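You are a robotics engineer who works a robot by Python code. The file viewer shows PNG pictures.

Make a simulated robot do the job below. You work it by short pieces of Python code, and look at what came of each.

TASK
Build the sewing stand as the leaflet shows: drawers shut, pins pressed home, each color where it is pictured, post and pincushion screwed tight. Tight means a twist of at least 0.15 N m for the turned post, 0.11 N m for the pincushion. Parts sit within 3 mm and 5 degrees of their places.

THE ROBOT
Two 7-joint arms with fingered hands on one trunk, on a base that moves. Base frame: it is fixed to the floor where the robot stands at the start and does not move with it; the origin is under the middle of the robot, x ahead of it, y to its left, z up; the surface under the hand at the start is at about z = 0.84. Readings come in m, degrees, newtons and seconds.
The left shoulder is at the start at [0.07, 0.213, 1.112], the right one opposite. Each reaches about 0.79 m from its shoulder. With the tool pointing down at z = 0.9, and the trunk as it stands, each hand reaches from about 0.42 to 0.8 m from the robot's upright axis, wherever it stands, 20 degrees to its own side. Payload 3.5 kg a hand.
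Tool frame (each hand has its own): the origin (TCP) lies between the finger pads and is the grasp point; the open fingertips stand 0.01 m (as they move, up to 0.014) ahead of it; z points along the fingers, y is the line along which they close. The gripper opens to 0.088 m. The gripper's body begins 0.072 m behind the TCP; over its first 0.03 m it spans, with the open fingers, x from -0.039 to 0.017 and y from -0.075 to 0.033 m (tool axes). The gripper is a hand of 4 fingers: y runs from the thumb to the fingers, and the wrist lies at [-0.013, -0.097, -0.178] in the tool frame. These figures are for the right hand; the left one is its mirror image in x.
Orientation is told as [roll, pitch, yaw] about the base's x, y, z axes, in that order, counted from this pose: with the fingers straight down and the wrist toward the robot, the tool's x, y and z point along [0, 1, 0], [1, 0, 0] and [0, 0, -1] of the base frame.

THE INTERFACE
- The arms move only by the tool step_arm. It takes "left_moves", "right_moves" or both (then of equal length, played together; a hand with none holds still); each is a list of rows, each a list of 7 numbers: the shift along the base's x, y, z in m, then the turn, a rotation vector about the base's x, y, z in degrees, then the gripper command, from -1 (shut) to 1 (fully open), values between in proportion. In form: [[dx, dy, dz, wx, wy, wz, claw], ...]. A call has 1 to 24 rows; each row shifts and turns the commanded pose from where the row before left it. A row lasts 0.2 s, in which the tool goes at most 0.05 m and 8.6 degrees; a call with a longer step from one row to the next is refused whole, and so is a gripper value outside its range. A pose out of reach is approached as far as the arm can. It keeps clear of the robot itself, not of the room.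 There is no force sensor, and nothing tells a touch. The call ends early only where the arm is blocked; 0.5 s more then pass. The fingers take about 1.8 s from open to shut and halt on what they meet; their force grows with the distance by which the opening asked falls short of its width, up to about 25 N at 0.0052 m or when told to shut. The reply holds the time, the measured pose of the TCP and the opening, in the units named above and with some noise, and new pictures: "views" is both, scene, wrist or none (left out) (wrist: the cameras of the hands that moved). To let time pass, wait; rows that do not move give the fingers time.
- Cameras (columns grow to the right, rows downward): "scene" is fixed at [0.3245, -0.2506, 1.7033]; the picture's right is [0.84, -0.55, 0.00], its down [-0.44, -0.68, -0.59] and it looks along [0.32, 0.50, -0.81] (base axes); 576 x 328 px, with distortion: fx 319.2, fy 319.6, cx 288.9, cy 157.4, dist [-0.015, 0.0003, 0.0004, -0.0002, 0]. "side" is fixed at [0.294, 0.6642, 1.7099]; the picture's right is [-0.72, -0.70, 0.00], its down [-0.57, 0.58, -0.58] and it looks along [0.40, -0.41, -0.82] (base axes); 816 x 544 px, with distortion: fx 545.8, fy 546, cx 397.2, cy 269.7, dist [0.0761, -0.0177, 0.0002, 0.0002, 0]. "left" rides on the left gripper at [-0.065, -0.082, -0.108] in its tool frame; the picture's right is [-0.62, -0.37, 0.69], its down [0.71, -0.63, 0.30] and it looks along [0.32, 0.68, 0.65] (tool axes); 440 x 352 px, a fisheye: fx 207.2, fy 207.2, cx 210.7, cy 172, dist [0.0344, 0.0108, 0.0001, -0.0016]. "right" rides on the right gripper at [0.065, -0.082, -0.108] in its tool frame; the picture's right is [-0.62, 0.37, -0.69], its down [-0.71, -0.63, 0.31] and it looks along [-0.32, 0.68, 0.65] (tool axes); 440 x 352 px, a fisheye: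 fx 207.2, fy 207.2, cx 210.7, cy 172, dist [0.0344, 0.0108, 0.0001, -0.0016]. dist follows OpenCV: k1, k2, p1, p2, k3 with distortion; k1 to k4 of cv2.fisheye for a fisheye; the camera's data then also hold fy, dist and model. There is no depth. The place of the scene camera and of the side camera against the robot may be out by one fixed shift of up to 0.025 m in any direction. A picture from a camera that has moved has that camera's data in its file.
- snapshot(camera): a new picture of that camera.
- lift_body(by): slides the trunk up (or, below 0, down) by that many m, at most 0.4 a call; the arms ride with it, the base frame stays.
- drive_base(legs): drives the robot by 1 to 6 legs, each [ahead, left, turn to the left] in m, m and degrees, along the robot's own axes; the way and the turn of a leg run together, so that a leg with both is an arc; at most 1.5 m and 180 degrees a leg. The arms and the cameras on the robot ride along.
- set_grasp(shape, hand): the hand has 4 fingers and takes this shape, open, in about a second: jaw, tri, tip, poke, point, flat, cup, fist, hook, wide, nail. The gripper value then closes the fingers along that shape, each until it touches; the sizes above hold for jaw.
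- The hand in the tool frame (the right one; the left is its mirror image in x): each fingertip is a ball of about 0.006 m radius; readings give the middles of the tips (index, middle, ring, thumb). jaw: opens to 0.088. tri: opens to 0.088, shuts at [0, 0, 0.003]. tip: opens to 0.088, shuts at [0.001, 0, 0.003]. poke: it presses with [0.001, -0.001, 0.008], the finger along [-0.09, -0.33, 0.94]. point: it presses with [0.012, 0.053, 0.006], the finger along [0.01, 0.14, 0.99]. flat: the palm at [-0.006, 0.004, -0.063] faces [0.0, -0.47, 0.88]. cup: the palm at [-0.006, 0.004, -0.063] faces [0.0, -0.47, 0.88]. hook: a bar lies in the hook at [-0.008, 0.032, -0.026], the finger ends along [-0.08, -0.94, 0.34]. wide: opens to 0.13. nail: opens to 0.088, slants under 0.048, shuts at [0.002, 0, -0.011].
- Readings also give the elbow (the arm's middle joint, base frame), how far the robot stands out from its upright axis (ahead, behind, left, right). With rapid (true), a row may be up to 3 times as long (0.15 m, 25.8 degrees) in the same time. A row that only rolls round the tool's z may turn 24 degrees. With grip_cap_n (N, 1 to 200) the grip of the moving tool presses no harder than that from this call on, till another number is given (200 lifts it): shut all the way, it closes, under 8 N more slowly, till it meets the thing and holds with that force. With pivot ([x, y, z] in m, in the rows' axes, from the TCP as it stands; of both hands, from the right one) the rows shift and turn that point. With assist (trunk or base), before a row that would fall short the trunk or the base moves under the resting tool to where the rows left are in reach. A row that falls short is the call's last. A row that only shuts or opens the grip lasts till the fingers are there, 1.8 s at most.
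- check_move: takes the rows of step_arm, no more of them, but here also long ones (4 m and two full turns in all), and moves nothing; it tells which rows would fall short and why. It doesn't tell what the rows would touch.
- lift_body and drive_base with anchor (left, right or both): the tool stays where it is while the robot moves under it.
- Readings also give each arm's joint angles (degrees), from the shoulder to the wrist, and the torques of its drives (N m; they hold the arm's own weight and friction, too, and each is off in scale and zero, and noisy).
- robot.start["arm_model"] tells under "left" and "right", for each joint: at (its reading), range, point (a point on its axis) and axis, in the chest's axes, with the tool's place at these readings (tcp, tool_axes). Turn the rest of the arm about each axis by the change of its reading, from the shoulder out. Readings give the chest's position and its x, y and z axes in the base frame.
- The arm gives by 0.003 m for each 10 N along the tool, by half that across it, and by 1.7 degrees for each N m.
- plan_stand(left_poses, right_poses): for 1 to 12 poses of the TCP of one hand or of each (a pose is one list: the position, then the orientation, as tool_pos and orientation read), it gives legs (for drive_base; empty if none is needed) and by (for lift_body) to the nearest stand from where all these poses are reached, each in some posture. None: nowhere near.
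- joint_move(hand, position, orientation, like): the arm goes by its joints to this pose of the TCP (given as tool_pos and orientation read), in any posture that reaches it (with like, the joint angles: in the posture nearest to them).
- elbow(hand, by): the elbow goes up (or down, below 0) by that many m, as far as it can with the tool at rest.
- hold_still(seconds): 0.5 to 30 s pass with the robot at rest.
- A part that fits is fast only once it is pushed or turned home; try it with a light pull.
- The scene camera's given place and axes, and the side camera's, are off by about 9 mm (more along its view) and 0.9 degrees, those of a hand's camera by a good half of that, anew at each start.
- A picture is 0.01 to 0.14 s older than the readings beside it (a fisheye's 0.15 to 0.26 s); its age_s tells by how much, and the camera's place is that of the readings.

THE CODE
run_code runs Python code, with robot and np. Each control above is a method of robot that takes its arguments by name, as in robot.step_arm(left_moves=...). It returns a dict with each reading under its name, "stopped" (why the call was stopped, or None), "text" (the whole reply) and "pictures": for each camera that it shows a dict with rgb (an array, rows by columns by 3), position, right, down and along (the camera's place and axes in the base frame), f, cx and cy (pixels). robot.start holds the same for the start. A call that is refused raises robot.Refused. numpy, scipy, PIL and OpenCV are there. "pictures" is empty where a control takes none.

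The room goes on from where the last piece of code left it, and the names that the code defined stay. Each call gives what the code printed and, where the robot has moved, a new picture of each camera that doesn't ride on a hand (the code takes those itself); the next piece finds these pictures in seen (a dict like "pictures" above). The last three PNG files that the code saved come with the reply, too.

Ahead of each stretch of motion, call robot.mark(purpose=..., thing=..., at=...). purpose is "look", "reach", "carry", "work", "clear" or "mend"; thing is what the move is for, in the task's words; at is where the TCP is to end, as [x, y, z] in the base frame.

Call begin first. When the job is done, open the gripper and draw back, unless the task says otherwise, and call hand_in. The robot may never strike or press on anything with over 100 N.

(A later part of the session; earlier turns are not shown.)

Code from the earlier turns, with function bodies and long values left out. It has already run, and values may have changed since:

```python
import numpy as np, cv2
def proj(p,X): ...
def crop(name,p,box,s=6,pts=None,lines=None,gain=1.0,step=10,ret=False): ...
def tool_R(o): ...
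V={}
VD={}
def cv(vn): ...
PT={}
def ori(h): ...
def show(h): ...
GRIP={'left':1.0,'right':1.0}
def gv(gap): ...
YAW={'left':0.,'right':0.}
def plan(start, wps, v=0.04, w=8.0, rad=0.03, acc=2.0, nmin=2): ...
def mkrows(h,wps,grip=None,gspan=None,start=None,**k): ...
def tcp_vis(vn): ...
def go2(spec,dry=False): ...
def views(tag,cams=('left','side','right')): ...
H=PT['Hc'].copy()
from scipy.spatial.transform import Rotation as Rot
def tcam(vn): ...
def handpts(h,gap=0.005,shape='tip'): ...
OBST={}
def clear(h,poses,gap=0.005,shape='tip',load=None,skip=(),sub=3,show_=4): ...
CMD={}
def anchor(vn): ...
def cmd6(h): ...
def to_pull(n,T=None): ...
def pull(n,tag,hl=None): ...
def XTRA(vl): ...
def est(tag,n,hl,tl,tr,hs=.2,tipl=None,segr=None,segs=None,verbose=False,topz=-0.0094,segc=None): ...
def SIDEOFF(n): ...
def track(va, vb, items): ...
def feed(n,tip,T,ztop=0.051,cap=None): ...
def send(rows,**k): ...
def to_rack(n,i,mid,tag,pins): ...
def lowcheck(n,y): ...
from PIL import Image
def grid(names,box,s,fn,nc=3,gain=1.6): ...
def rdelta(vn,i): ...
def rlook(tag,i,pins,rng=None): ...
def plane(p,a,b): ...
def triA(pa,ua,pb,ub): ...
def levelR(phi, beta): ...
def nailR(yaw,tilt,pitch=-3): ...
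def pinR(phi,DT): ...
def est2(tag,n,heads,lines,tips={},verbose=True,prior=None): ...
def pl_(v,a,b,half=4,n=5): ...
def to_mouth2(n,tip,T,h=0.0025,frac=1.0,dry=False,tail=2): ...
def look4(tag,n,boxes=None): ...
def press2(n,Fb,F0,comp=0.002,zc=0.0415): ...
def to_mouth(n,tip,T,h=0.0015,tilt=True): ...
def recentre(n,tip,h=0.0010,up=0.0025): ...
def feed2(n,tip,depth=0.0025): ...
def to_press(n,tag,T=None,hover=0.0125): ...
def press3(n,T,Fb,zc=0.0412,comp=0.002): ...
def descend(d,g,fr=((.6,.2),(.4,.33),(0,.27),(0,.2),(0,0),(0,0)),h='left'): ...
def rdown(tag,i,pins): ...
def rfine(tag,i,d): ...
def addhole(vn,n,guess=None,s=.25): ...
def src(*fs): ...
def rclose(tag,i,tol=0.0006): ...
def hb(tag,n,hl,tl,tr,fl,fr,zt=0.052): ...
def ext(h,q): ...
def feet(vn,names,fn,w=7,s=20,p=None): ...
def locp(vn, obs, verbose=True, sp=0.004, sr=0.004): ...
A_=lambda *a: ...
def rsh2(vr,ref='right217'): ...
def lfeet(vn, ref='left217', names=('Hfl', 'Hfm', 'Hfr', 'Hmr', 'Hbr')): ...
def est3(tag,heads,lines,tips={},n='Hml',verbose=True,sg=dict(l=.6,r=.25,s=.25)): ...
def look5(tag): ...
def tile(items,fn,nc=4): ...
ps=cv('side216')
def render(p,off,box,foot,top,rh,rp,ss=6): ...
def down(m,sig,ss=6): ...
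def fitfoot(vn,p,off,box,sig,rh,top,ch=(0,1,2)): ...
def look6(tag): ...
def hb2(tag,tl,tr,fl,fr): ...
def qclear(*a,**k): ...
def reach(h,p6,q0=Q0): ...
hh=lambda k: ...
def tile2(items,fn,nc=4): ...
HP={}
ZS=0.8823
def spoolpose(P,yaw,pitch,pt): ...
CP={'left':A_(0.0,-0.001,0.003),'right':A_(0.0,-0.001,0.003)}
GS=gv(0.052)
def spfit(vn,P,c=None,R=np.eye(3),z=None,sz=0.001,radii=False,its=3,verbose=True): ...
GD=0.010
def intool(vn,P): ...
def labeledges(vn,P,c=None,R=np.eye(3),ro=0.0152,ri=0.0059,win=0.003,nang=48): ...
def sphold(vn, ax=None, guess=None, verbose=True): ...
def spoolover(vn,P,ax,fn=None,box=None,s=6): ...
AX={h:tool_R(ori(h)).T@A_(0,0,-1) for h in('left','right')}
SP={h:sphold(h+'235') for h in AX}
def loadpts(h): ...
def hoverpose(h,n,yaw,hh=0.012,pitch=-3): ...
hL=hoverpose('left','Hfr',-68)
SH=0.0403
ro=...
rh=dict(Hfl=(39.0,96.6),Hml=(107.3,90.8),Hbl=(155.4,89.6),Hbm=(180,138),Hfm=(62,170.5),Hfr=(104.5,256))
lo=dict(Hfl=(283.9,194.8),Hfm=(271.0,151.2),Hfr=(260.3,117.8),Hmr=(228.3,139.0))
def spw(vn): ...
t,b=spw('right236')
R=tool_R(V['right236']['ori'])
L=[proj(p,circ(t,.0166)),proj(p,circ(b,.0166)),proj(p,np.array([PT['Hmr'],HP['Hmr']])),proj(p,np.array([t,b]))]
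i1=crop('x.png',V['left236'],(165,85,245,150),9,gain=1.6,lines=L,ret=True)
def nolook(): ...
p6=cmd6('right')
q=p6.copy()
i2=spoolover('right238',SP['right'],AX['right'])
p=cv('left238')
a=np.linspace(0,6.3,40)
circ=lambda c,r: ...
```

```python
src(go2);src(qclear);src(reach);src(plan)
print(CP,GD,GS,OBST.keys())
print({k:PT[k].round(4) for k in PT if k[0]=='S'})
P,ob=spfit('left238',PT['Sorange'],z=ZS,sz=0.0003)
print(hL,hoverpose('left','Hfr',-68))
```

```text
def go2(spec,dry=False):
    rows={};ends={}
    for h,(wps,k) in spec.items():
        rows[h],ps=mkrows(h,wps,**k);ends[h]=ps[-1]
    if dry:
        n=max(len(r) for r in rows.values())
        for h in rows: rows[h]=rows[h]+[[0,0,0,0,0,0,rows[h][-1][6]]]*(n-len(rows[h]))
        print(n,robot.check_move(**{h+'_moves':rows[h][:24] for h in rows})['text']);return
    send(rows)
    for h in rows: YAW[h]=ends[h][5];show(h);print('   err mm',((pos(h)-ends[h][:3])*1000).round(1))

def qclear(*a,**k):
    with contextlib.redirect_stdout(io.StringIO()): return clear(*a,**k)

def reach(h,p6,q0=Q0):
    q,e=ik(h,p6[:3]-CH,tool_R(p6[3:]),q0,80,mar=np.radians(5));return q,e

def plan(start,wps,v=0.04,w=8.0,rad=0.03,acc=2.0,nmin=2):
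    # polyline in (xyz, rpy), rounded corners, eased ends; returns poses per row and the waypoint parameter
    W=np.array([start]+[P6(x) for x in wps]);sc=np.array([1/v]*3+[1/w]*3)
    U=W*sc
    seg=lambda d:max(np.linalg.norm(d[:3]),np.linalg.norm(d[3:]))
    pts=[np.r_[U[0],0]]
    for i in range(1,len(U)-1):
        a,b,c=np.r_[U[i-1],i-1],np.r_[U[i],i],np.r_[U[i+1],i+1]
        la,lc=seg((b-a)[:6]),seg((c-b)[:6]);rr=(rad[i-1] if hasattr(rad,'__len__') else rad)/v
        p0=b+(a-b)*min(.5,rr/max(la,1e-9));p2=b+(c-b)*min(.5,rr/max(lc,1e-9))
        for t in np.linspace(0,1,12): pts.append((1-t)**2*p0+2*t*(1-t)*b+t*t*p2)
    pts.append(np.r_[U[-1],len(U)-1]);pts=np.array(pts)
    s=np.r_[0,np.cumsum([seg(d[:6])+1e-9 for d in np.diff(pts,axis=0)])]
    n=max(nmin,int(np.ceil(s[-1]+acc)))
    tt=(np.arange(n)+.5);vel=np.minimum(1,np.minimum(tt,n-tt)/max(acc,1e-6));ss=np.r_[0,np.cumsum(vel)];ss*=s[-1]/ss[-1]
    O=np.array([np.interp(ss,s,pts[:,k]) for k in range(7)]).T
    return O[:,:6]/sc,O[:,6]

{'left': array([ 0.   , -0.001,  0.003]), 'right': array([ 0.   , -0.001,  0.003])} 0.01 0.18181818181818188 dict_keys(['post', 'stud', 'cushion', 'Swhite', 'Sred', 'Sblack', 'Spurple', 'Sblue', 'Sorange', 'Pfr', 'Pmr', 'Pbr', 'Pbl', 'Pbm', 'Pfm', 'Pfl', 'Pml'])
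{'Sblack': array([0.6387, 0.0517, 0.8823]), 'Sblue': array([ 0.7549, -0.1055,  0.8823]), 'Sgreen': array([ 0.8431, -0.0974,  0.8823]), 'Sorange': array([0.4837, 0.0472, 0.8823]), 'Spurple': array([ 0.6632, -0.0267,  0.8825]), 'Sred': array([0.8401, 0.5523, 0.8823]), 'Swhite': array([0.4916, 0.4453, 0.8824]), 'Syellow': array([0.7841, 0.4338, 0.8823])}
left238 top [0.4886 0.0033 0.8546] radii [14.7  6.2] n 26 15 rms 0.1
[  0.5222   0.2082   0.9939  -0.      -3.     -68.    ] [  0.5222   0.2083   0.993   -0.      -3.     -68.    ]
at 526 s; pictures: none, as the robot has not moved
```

```python
GR=gv(0.040)
def addS(col,n): OBST['S'+col]=(PT[n][:2],0.0165,H[2]+0.042)
addS('green','Hmr')
def Z(g,n=1): return [[0,0,0,0,0,0,g] for _ in range(n)]
def mk(h,W,grip=None,gspan=None,g0=None,start=None,**k):
    old=GRIP[h]
    if g0 is not None: GRIP[h]=g0
    r,p=mkrows(h,W,grip,gspan,start=cmd6(h) if start is None else start,**k);GRIP[h]=old
    return r,p
def handdist(rowsL,rowsR,gl=0.03,gr=0.05):
    from scipy.spatial import cKDTree
    out=[];st={h:CMD[h] for h in('left','right')};n=max(len(rowsL),len(rowsR));Ps={'left':handpts('left',gl,'tri'),'right':handpts('right',gr,'tri')}
    for i in range(n):
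        W={}
        for h,rows in(('left',rowsL),('right',rowsR)):
            p,R=st[h]
            if i<len(rows): p=p+np.array(rows[i][:3]);R=Rot.from_rotvec(rows[i][3:6],degrees=True).as_matrix()@R
            st[h]=(p,R);W[h]=p+Ps[h][:,:3]@R.T
        D=np.linalg.norm(W['left'][:,None]-W['right'][None],axis=2)-Ps['left'][:,3][:,None]-Ps['right'][:,3][None]
        out.append(int(D.min()*1000))
    print('hands apart',out)
c=cmd6('right');up=c.copy();up[2]=0.985
ho=spoolpose(PT['Sorange'],80,-3,CP['right']);ho[2]+=0.03
mid=ho.copy();mid[2]=0.975;mid[:2]+=[0.01,0.02];mid[5]=72
rR,pR=mk('right',[up,mid,ho],grip=GS,gspan=(1.2,2.2),g0=GR,rad=[0.015,0.05])
clear('right',pR,gap=0.042,shape='tri',skip=('Sgreen','Pmr'));clear('right',pR,gap=0.052,shape='tri',skip=('Sgreen','Pmr'))
hL=hoverpose('left','Hfr',-68)
rL,pL=mk('left',[[0.520,0.33,1.003,0,-3,-68],hL],rad=0.04)
clear('left',pL,gap=0.03,shape='tri',load=loadpts('left'))
rR=Z(GR,2)+rR;rL=Z(-1,len(rR)-len(rL))+rL
print(len(rR),len(rL));handdist(rL,rR)
print(robot.check_move(left_moves=rL[:24],right_moves=rR[:24])['text'][:400])
```

```text
clear [('Sorange', 13, 11.0, [-0.0, -0.027, 0.002]), ('Pfr', 17, 0.0, [-0.0, -0.034, -0.03]), ('Pbr', 18, 0.0, [-0.008, 0.039, -0.016]), ('stand', 22, 0.0, [-0.0, -0.027, 0.002])]
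clear [('Pfr', 16, 0.0, [-0.0, -0.037, -0.03]), ('Pbr', 16, 0.0, [-0.008, 0.042, -0.01]), ('Sorange', 16, 11.0, [-0.0, -0.032, 0.002]), ('stand', 21, 0.0, [-0.0, -0.032, 0.002])]
clear [('post', 7, 3.7, [0.033, 0.037, -0.019]), ('Pfr', 12, 6.0, [-0.01, 0.007, 0.027]), ('Pfm', 14, 4.7, [-0.001, -0.015, 0.027]), ('stud', 15, 3.7, [0.033, 0.037, -0.019])]
13 13
hands apart [100, 100, 100, 103, 125, 140, 146, 138, 123, 111, 103, 96, 94]
every row is in reach
left fingertips at the last pose, as now bent (base frame): [[0.525, 0.189, 0.989], [0.538, 0.195, 0.99], [0.541, 0.225, 1.045], [0.517, 0.23, 0.989]]
right fingertips at the last pose, as now bent (base frame): [[0.482, 0.066, 0.902], [0.496, 0.065, 0.903], [0.505, 0.037, 0.959], [0.483, 0.026, 0.901]]
at 526 s; pictures: scene, side
```

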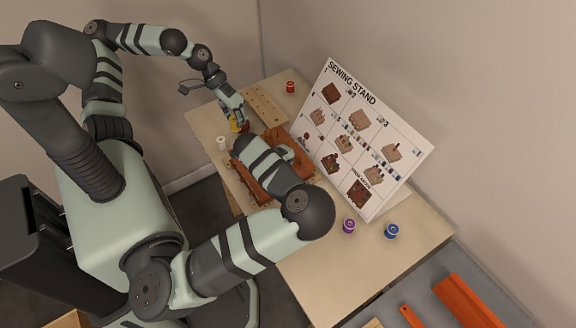

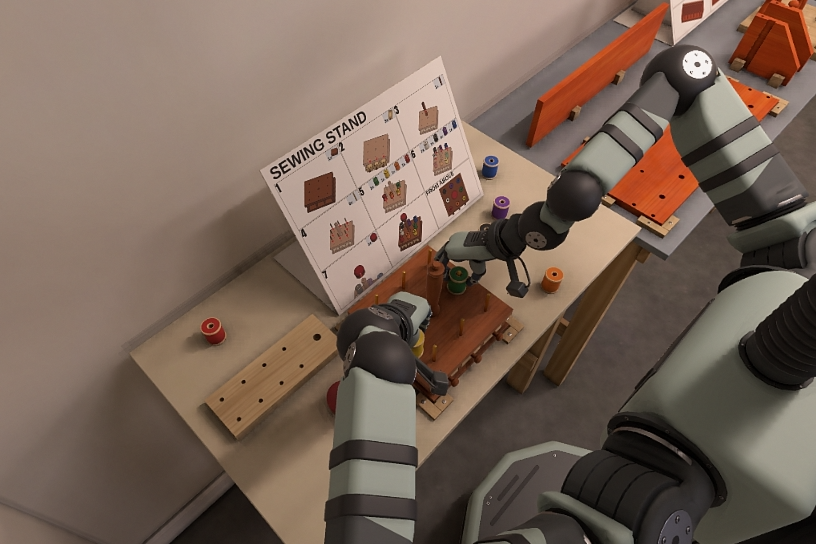

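```python
GR=gv(0.046)
rR,pR=mk('right',[up,mid,ho],grip=GS,gspan=(1.2,2.2),g0=GR,rad=[0.015,0.05])
rL,pL=mk('left',[[0.503,0.30,1.003,0,-3,-68],[0.508,0.235,1.0,0,-3,-68],hL],rad=0.04)
clear('left',pL,gap=0.03,shape='tri',load=loadpts('left'))
robot.mark(purpose='clear',thing='green spool',at=[float(v) for v in up[:3]])
send({'right':Z(GR,2)});show('right')
robot.mark(purpose='reach',thing='orange spool (right hand), while the left carries the yellow spool to its pin',at=[float(v) for v in ho[:3]])
rL=Z(-1,len(rR)-len(rL))+rL
send({'left':rL+Z(-1,2),'right':rR+Z(GS,2)});YAW['right']=80;show('left');show('right')
views(239)
Image.fromarray(V['right239']['rgb']).resize((1100,880),Image.LANCZOS).save('a.png')
Image.fromarray(V['left239']['rgb']).resize((1100,880),Image.LANCZOS).save('b.png')
```

```text
clear [('Pfr', 12, 7.0, [-0.001, -0.015, 0.027]), ('Pfm', 19, 4.3, [0.011, -0.002, 0.027]), ('post', 21, 3.3, [0.033, 0.037, -0.019]), ('Pfl', 21, 2.7, [0.007, -0.011, 0.027])]
right t 527.8 pos [0.5881 0.2094 0.9332] ori [ 0.  -3.4 22.1] gap 0.0459 q [117.3, 17.3, 74.5, 121.7, 64.6, 21.7, -8.2] stop None chest [0.142, 0.2056, 1.1092]
left t 531.5 pos [0.5251 0.2106 0.9909] ori [  0.2  -2.8 -68.1] gap 0.0273 q [132.0, 35.2, 65.7, 127.9, 33.7, -7.6, -56.2] stop None chest [0.1419, 0.204, 1.1085]
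right t 531.5 pos [0.4857 0.0477 0.9064] ori [ 0.  -3.3 79.6] gap 0.0518 q [111.1, 71.7, 72.2, 135.4, 47.0, -15.6, -99.1] stop None chest [0.1419, 0.204, 1.1085]
at 531 s; pictures: scene, side, a.png, b.png
```

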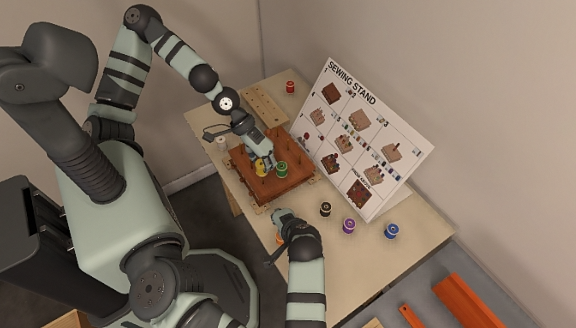

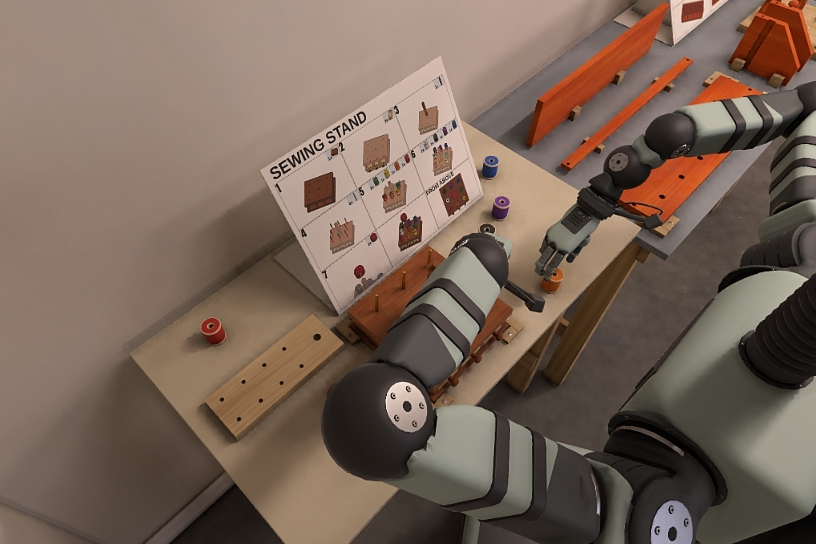

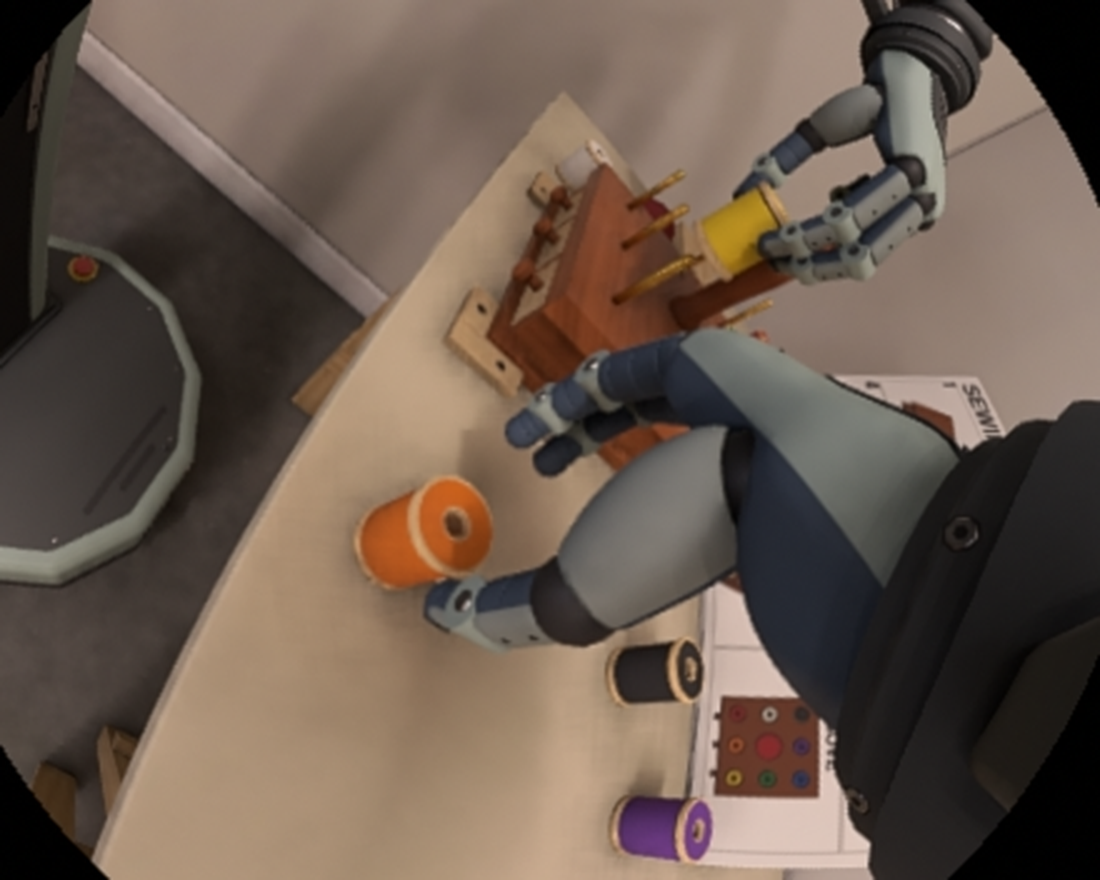

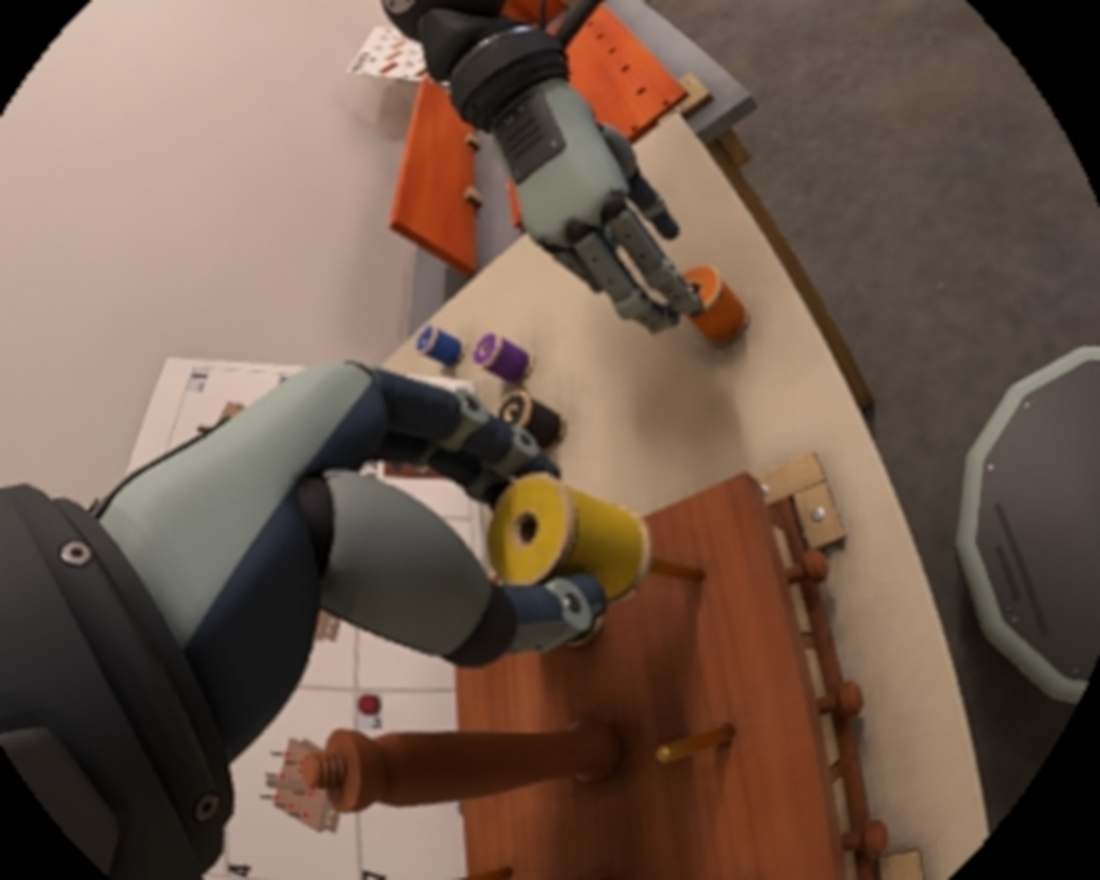

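```python
i1=crop('x.png',V['right239'],(175,55,265,165),8,gain=1.6,ret=True);i2=crop('x.png',V['left239'],(285,175,375,352),5,gain=1.6,ret=True)
O=Image.new('RGB',(i1.width+i2.width,max(i1.height,i2.height)));O.paste(i1,(0,0));O.paste(i2,(i1.width,0));O.save('a.png')
feet('left239',['Hfm','Hfr'],'b.png')
feet('right239',['Hfl','Hfm','Hfr'],'c.png')
print([k for k in PT])
```

```text
['Ak', 'B1', 'B2', 'B3', 'B4', 'Bk', 'Cbl', 'Cbr', 'Cfl', 'Cfr', 'D1', 'D2', 'D3', 'D4', 'Hbl', 'Hbm', 'Hbr', 'Hc', 'Hfl', 'Hfm', 'Hfr', 'Hml', 'Hmr', 'K1', 'K2', 'Pt', 'Q1', 'Q2', 'Q3', 'Q5', 'Q6', 'Q7', 'Q8', 'Sblack', 'Sblue', 'Sgreen', 'Sorange', 'Spurple', 'Sred', 'Swhite', 'Syellow', 'q1', 'q2', 'q3', 'q4', 'q5', 'q6', 'q7', 'q8', 'A1', 'A2', 'A3', 'A4', 'sc1', 'sc2', 'Q4', 'big']
at 531 s; pictures: a.png, b.png, c.png
```

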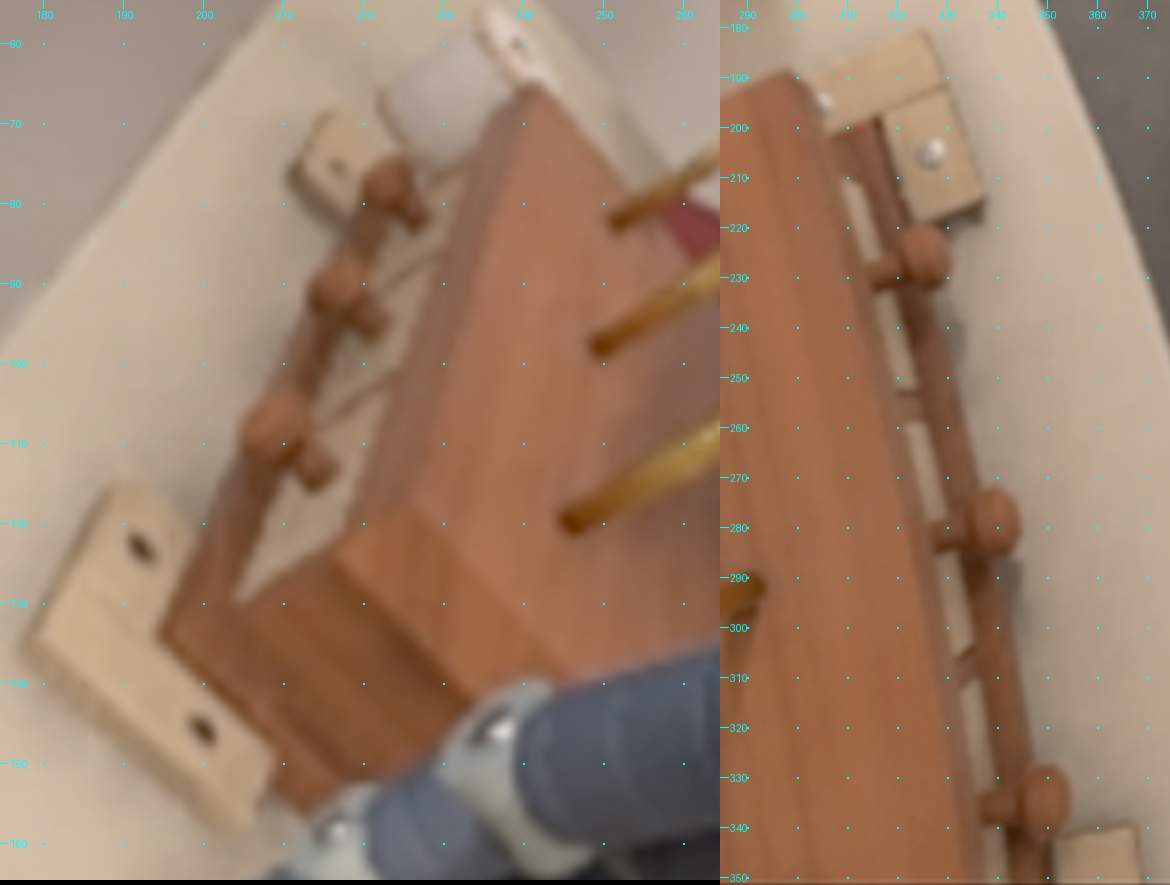

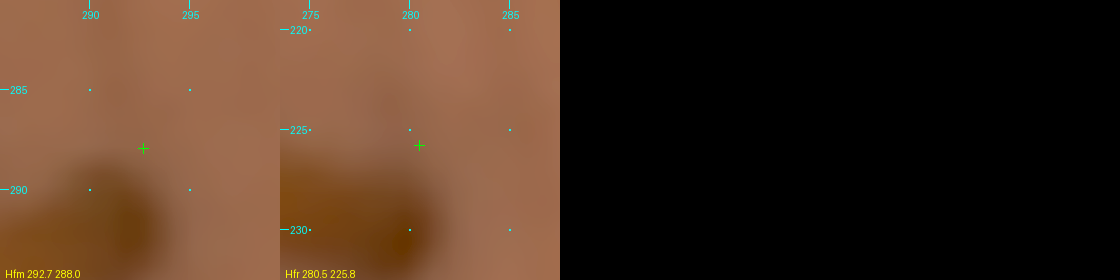

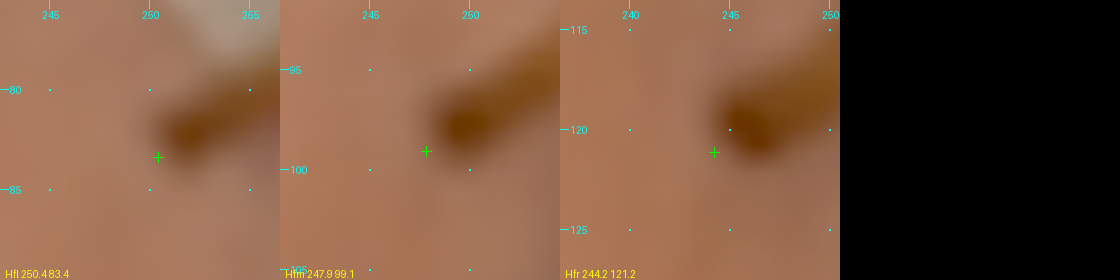

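```python
locp('left239',[(PT['Hfm'],np.array((290.8,291.9)),.4),(PT['Hfr'],np.array((279.0,229.9)),.4),(HP['Hfm'],np.array((266.0,301.4)),.8)])
locp('right239',[(PT['Hfl'],np.array((251.8,82.2)),.4),(PT['Hfm'],np.array((249.5,97.9)),.4),(PT['Hfr'],np.array((246.3,119.8)),.4)])
a=np.linspace(0,6.3,40);circ=lambda c,r:c+r*np.c_[np.cos(a),np.sin(a),0*a]
SP['left']=sphold('left239',guess=SP['left'])
t,b=spw('left239');print(t.round(4),b.round(4),'bottom-head',((b-HP['Hfr'])*1000).round(1))
p=cv('right239');L=[proj(p,circ(t,.0166)),proj(p,circ(b,.0166)),proj(p,np.array([t,b]))]+[proj(p,np.array([PT[k],HP[k]])) for k in('Hfr','Hfm','Hfl')]
crop('a.png',V['right239'],(240,60,330,130),10,gain=1.4,lines=L)
p=cv('left239');L=[proj(p,circ(t,.0166)),proj(p,circ(b,.0166))]+[proj(p,np.array([PT[k],HP[k]])) for k in('Hfr','Hfm')]
crop('b.png',V['left239'],(185,180,305,315),7,gain=1.6,lines=L)
Po,ob=spfit('right239',PT['Sorange'],z=ZS,sz=0.001);print(((Po-PT['Sorange'])*1000).round(1))
p=cv('right239');crop('c.png',V['right239'],(130,170,220,260),8,lines=[proj(p,circ(Po,.0166)),proj(p,circ(Po-[0,0,SH],.0166))])
```

```text
left239 [ 1.2 -4.3  0.1] [ 0.03  0.06 -0.01] res [[0.1, 0.1], [0.1, -0.0], [-0.4, -0.2]] vis-read [-3.1 -3.   3.2]
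right239 [-2.4  1.4  1.3] [-0.05 -0.02  0.02] res [[0.1, 0.1], [0.0, -0.0], [-0.1, -0.0]] vis-read [-0.6  1.1 -2.9]
left239 top in tool [ -1.1  -0.4 -10.1] radii [14.59  6.36] n 36 36 tips res [ 0.5 -0.1 -0. ]
[0.5205 0.2082 1.004 ] [0.5205 0.2083 0.9637] bottom-head [-0.1 -0.2 13.9]
right239 top [0.4841 0.0499 0.8823] radii [14.7  6.2] n 48 48 rms 0.1
[0.4 2.6 0. ]
at 531 s; pictures: a.png, b.png, c.png
```

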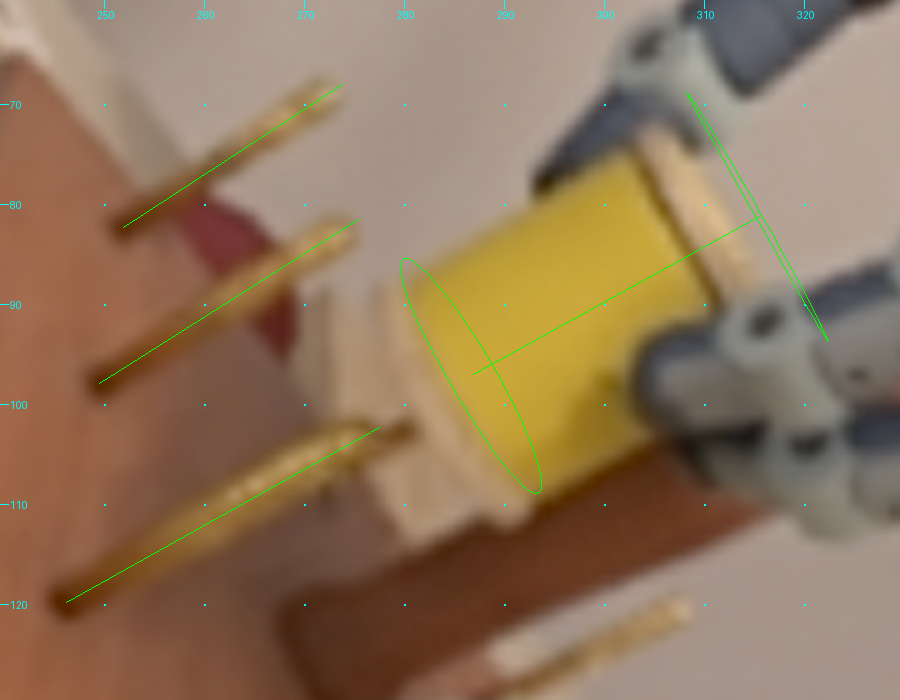

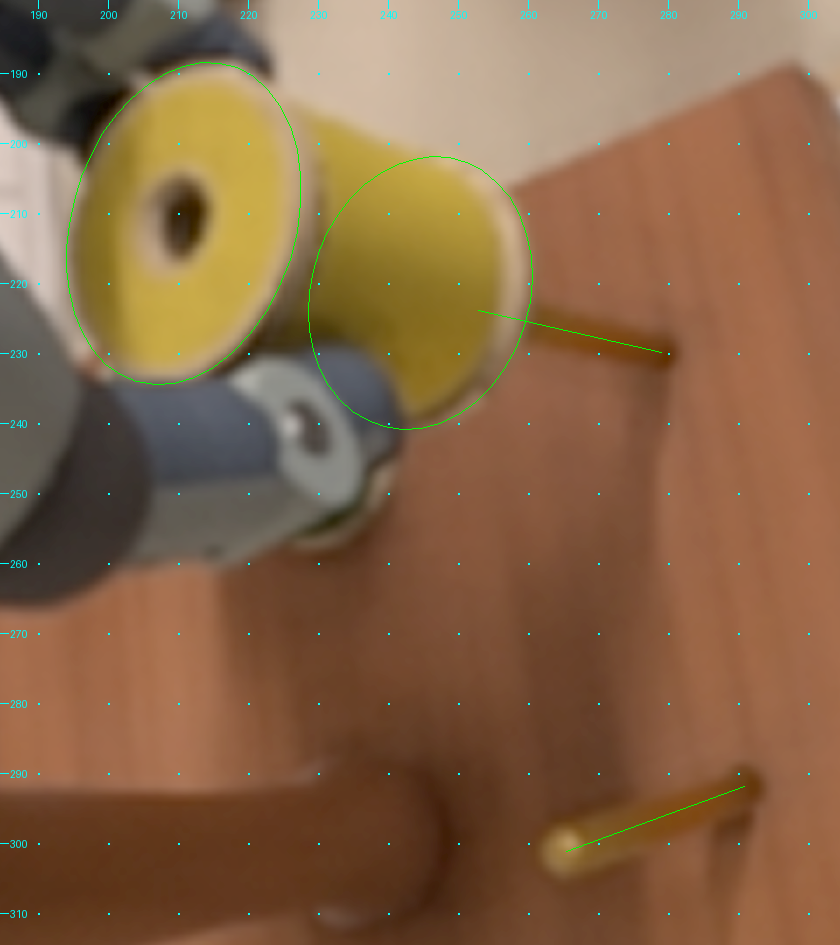

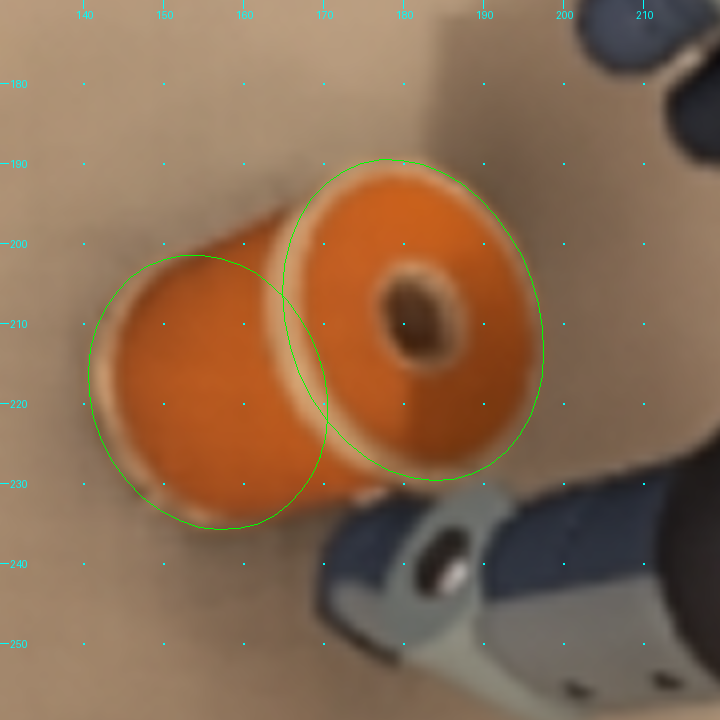

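```python
anchor('right239');anchor('left239');CMD['left']=(CMD['left'][0]+[0.0016,-0.0009,-0.0036],CMD['left'][1])
PT['Sorange']=Po
g=spoolpose(Po,80,-3,CP['right']);d=g[:3]-cmd6('right')[:3];print((d*1000).round(1))
def drows(d,g,fr=((.6,.2),(.4,.33),(0,.27),(0,.2))): return [[float(d[0]*a),float(d[1]*a),float(d[2]*b),0,0,0,g] for a,b in fr]
robot.mark(purpose='carry',thing='yellow spool onto its pin, while the right hand reaches the orange spool',at=[0.523,0.2115,0.931])
rL=[[-0.0012,0.0007,-0.003,0,0,0,-1],[-0.0006,0.0003,-0.004,0,0,0,-1],[0,0,-0.005,0,0,0,-1],[0,0,-0.005,0,0,0,-1],[0,0,-0.005,0,0,0,-1]]
send({'left':rL+Z(-1,2),'right':drows(d,GS)+Z(GS,3)});show('left');show('right')
views(240)
sp=sphold('left240',guess=SP['left'])
spoolover('left240',SP['left'],AX['left']).save('b.png')
crop('a.png',V['right240'],(230,50,330,130),9,gain=1.4)
VD['right240']=VD['right239'];P2,ob=spfit('right240',Po,sz=0.002);print('orange in tool',(intool('right240',P2)*1000).round(1))
```

```text
[ -0.9   1.9 -28.2]
left t 532.9 pos [0.524  0.2108 0.9699] ori [  0.2  -2.8 -68.1] gap 0.0273 q [129.4, 34.9, 63.9, 129.1, 32.4, -3.8, -57.8] stop None chest [0.1419, 0.2037, 1.1085]
right t 532.9 pos [0.4846 0.0496 0.8762] ori [ 0.1 -3.2 79.7] gap 0.0518 q [107.1, 71.0, 69.1, 134.9, 43.7, -11.2, -102.8] stop None chest [0.1419, 0.2037, 1.1085]
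left240 top in tool [ -0.9  -0.5 -10.3] radii [14.65  6.37] n 35 35 tips res [ 0.7 -0.1 -0.1]
right240 top [0.4802 0.045  0.887 ] radii [14.7  6.2] n 29 28 rms 0.14
orange in tool [  1.3  -5.2 -12.1]
at 533 s; pictures: scene, side, b.png, a.png
```

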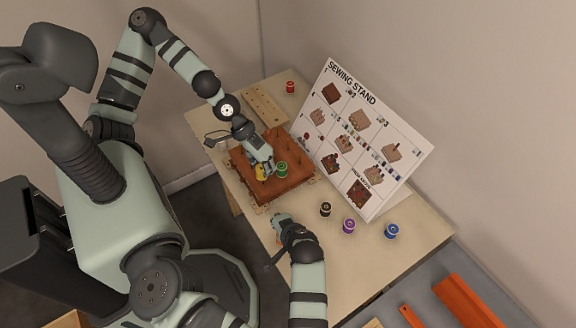

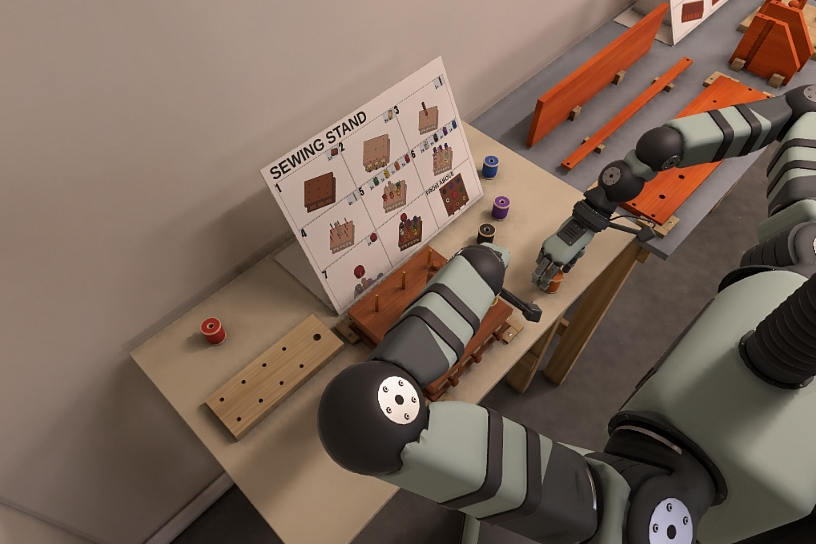

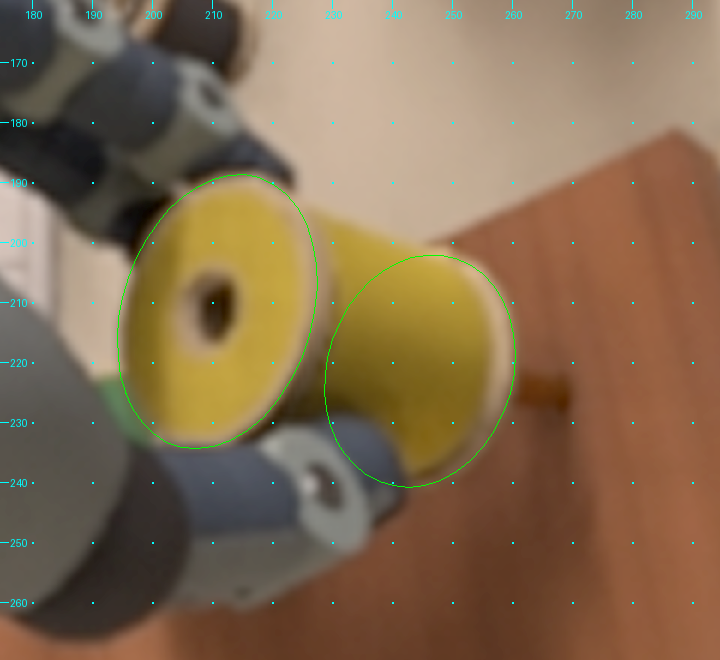

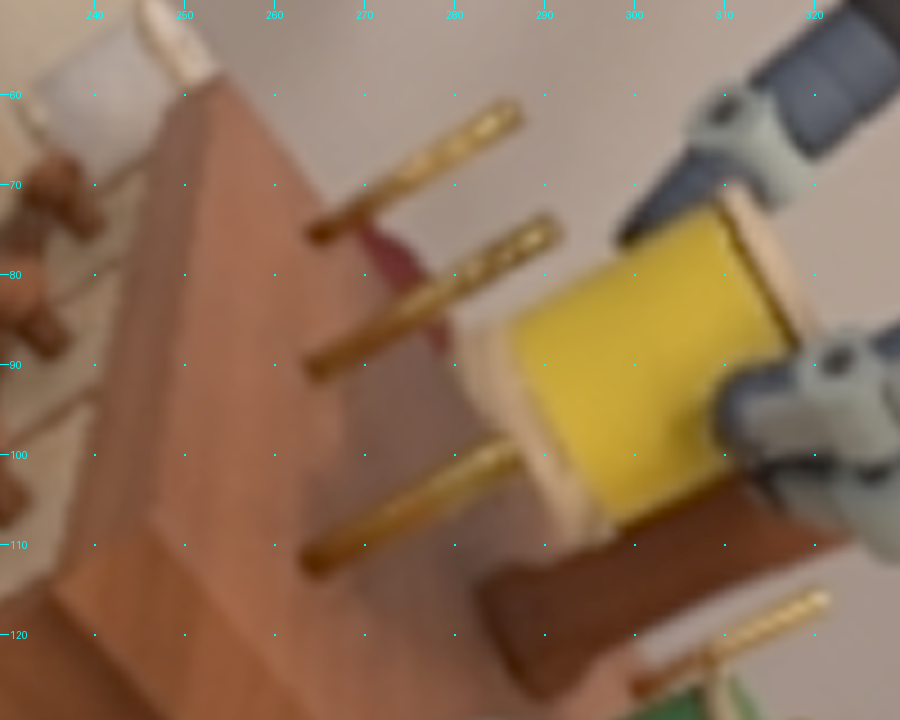

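```python
P3,ob=spfit('right240',Po,z=ZS,sz=0.0002);print('orange in tool',(intool('right240',P3)*1000).round(1))
p=cv('right240');crop('c.png',V['right240'],(140,160,250,270),8,gain=1.3,lines=[proj(p,circ(Po,.0166)),proj(p,circ(Po-[0,0,SH],.0166))],pts=[o[0] for o in ob])
```

```text
right240 top [0.4803 0.0451 0.8869] radii [14.7  6.2] n 29 28 rms 0.14
orange in tool [  1.3  -5.2 -12. ]
at 533 s; pictures: c.png
```

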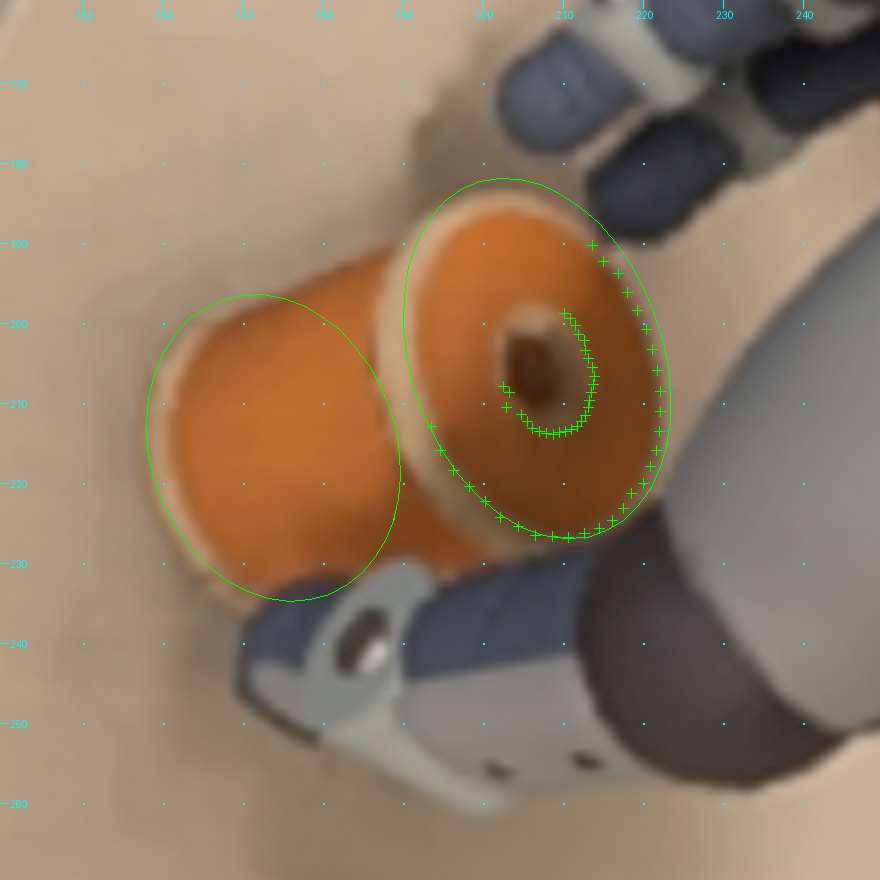

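```python
robot.mark(purpose='carry',thing='yellow spool down its pin, while the right hand grips the orange spool',at=[0.524,0.2108,0.932])
rL=[[0,0,-z,0,0,0,-1] for z in (0.008,0.011,0.009,0.006,0.0037)]
send({'left':rL+Z(-1,4),'right':Z(-1,9)},grip_cap_n=5);show('left');show('right')
views(241)
sp=sphold('left241',guess=SP['left'])
spoolover('left241',SP['left'],AX['left']).save('b.png')
crop('a.png',V['right241'],(230,50,330,130),9,gain=1.4)
AX['right']=tool_R(ori('right')).T@A_(0,0,-1);SP['right']=sphold('right241',guess=A_(-0.002,-0.001,-0.007))
spoolover('right241',SP['right'],AX['right']).save('c.png')
```

```text
left t 535.1 pos [0.5228 0.2104 0.9333] ori [  0.2  -2.9 -68.1] gap 0.0275 q [124.6, 34.1, 60.7, 130.0, 29.8, 2.4, -61.4] stop None chest [0.1429, 0.2021, 1.1079]
right t 535.1 pos [0.4846 0.0493 0.8764] ori [ 0.1 -3.2 79.7] gap 0.0244 q [107.1, 71.0, 69.1, 134.9, 43.7, -11.2, -102.8] stop None chest [0.1429, 0.2021, 1.1079]
left241 top in tool [ -1.1  -1.1 -10.7] radii [14.75  6.62] n 38 35 tips res [ 1.5 -0.8 -1. ]
right241 top in tool [-0.2 -1.8 -7.6] radii [14.76  6.3 ] n 23 28 tips res [-0.8 -0.2 -1.7]
at 535 s; pictures: scene, side, b.png, a.png, c.png
```

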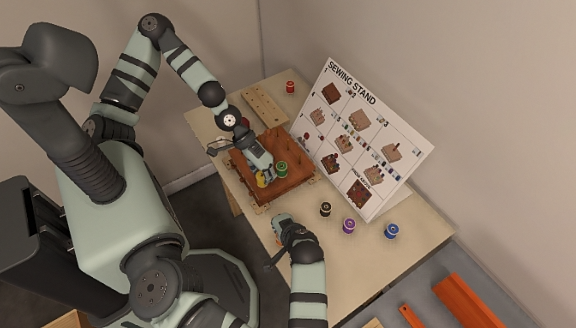

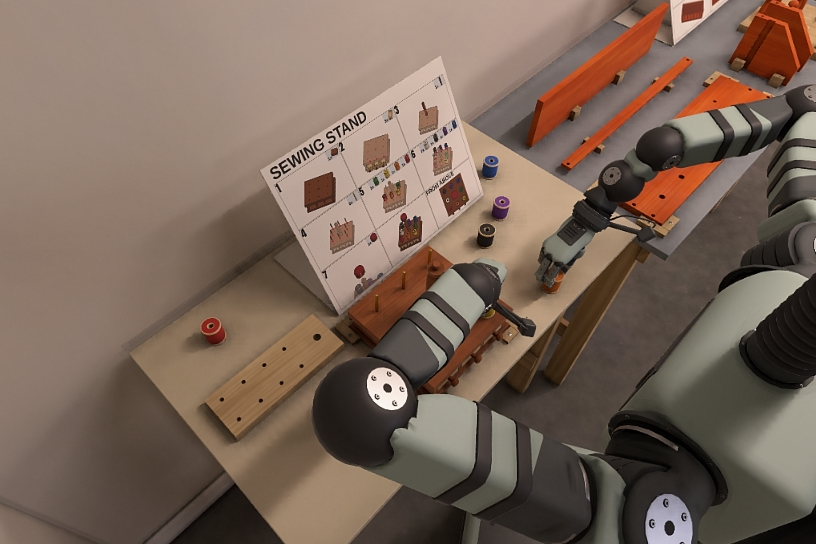

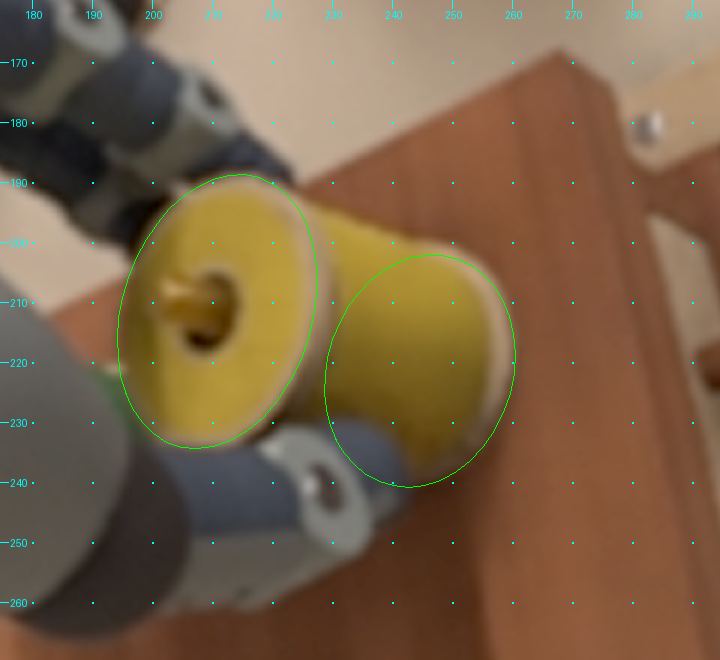

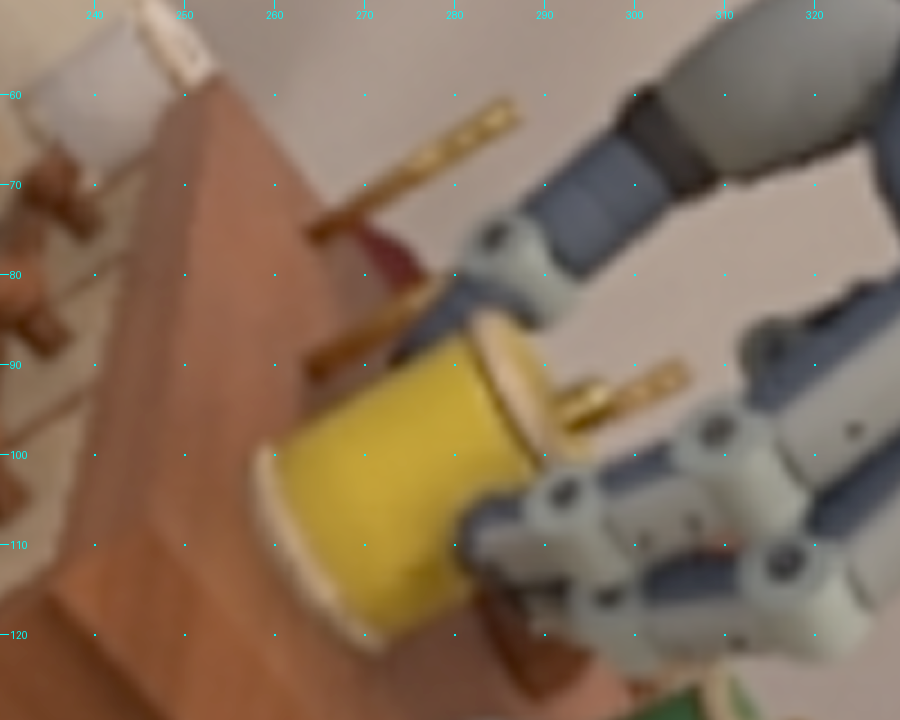

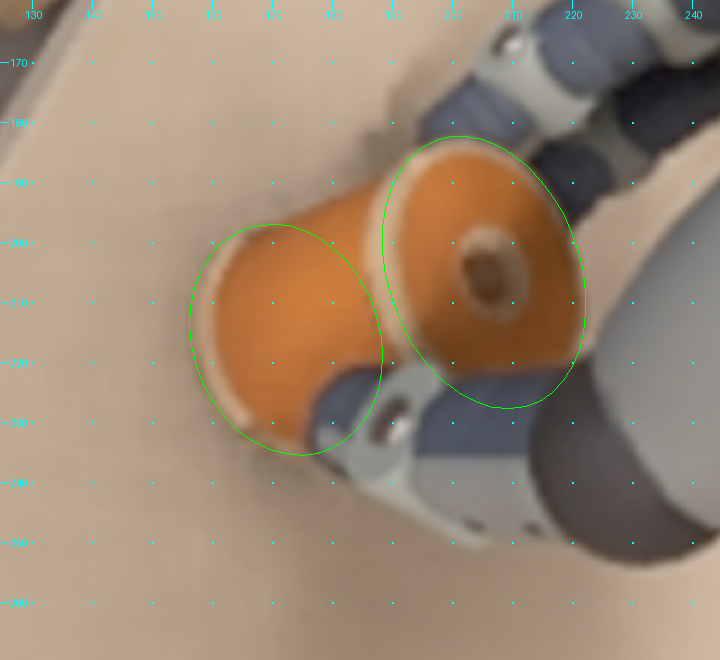

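```python
addS('yellow','Hfr');OBST.pop('Sorange')
c=cmd6('left');up=c.copy();up[2]=0.99
for gp in (0.040,0.046): clear('left',[c,up],gap=gp,shape='tri',skip=('Syellow','Pfr'))
hr=spoolpose(PT['Sred'],-25,-3,CP['left']);hr[2]+=0.03
WL=[up,[0.505,0.26,0.995,0,-3,-68],[0.53,0.39,0.995,0,-3,-68],[0.70,0.51,0.975,0,-3,-45],[0.83,0.552,0.945,0,-3,-25],hr]
rL,pL=mk('left',WL,grip=GS,gspan=(3,4.5),g0=GR,rad=[0.015,0.04,0.06,0.06,0.03])
clear('left',pL,gap=0.046,shape='tri',skip=('Syellow','Pfr'),show_=6)
c=cmd6('right');upR=c.copy();upR[2]=0.975;upR[1]+=0.01
for yw in (70,75,80,85,90,95):
    hR=hoverpose('right','Hfm',yw);lo=hR.copy();lo[2]-=0.062;print(yw,end=' ');clear('right',[hR,lo],gap=0.038,shape='tri',skip=('Pfm',),show_=3)
hR=hoverpose('right','Hfm',80)
rR,pR=mk('right',[upR,[0.50,0.16,1.005,0,-3,80],[0.508,0.25,1.002,0,-3,80],hR],rad=[0.04,0.05,0.03])
clear('right',pR,gap=0.03,shape='tri',load=loadpts('right'))
print(len(rL),len(rR))
rR=Z(-1,max(0,len(rL)-len(rR)))+rR
handdist(rL,rR,0.046,0.03)
print(robot.check_move(left_moves=rL[:24],right_moves=rR[:24])['text'][:400])
```

```text
clear [('Sgreen', 13, 0.0, [0.033, 0.021, -0.019]), ('Pfm', 19, 0.0, [0.0, -0.034, -0.03]), ('stand', 20, 0.0, [0.0, -0.026, 0.002]), ('Pmr', 23, 0.0, [0.033, 0.026, -0.019])]
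clear [('Sgreen', 13, 0.0, [0.033, 0.021, -0.019]), ('Pfm', 18, 0.0, [0.0, -0.035, -0.03]), ('stand', 20, 0.0, [0.0, -0.029, 0.002]), ('Pmr', 23, 0.0, [0.033, 0.026, -0.019])]
clear [('Sgreen', 13, 0.0, [0.033, 0.021, -0.019]), ('Sred', 14, 18.0, [0.0, -0.029, 0.002]), ('post', 16, 4.7, [0.033, 0.037, -0.019]), ('Pfm', 18, 0.0, [0.0, -0.035, -0.03]), ('stand', 20, 0.0, [0.0, -0.029, 0.002]), ('Pmr', 23, 0.0, [0.033, 0.026, -0.019])]
70 clear [('post', 10, 1.0, [-0.039, 0.021, -0.072]), ('Syellow', 14, 1.0, [-0.0, -0.034, -0.014]), ('Pfl', 15, 1.0, [0.007, 0.037, -0.016])]
75 clear [('post', 12, 1.0, [-0.039, 0.021, -0.091]), ('Syellow', 12, 1.0, [-0.0, -0.034, -0.014]), ('Pfl', 13, 1.0, [0.007, 0.037, -0.016])]
80 clear [('Syellow', 11, 1.0, [-0.0, -0.034, -0.014]), ('post', 13, 1.0, [-0.039, 0.009, -0.072]), ('Pfl', 13, 1.0, [0.007, 0.037, -0.016])]
85 clear [('Syellow', 10, 1.0, [-0.0, -0.034, -0.014]), ('post', 13, 1.0, [-0.039, 0.009, -0.091]), ('Pfl', 14, 1.0, [0.007, 0.037, -0.016])]
90 clear [('Syellow', 10, 1.0, [-0.0, -0.034, -0.014]), ('post', 14, 1.0, [-0.039, -0.003, -0.072]), ('Pfl', 15, 1.0, [0.007, 0.037, -0.016])]
95 clear [('Syellow', 10, 1.0, [-0.0, -0.034, -0.014]), ('post', 13, 1.0, [-0.039, -0.003, -0.091]), ('Pfl', 14, 1.0, [-0.008, 0.037, -0.016])]
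clear [('Pfm', 11, 10.0, [-0.0, -0.016, 0.029]), ('Pfr', 17, 7.7, [-0.009, -0.013, 0.029]), ('post', 19, 10.0, [-0.033, 0.01, -0.019]), ('Syellow', 26, 8.0, [-0.009, -0.013, 0.029])]
18 10
hands apart [82, 88, 111, 147, 186, 224, 260, 293, 320, 345, 372, 382, 355, 328, 305, 287, 265, 257]
every row is in reach
left fingertips at the last pose, as now bent (base frame): [[0.856, 0.54, 0.904], [0.861, 0.554, 0.905], [0.845, 0.577, 0.961], [0.822, 0.564, 0.904]]
right fingertips at the last pose, as now bent (base frame): [[0.515, 0.295, 0.994], [0.53, 0.294, 0.995], [0.54, 0.265, 1.049], [0.516, 0.254, 0.993]]
at 535 s; pictures: scene, side
```

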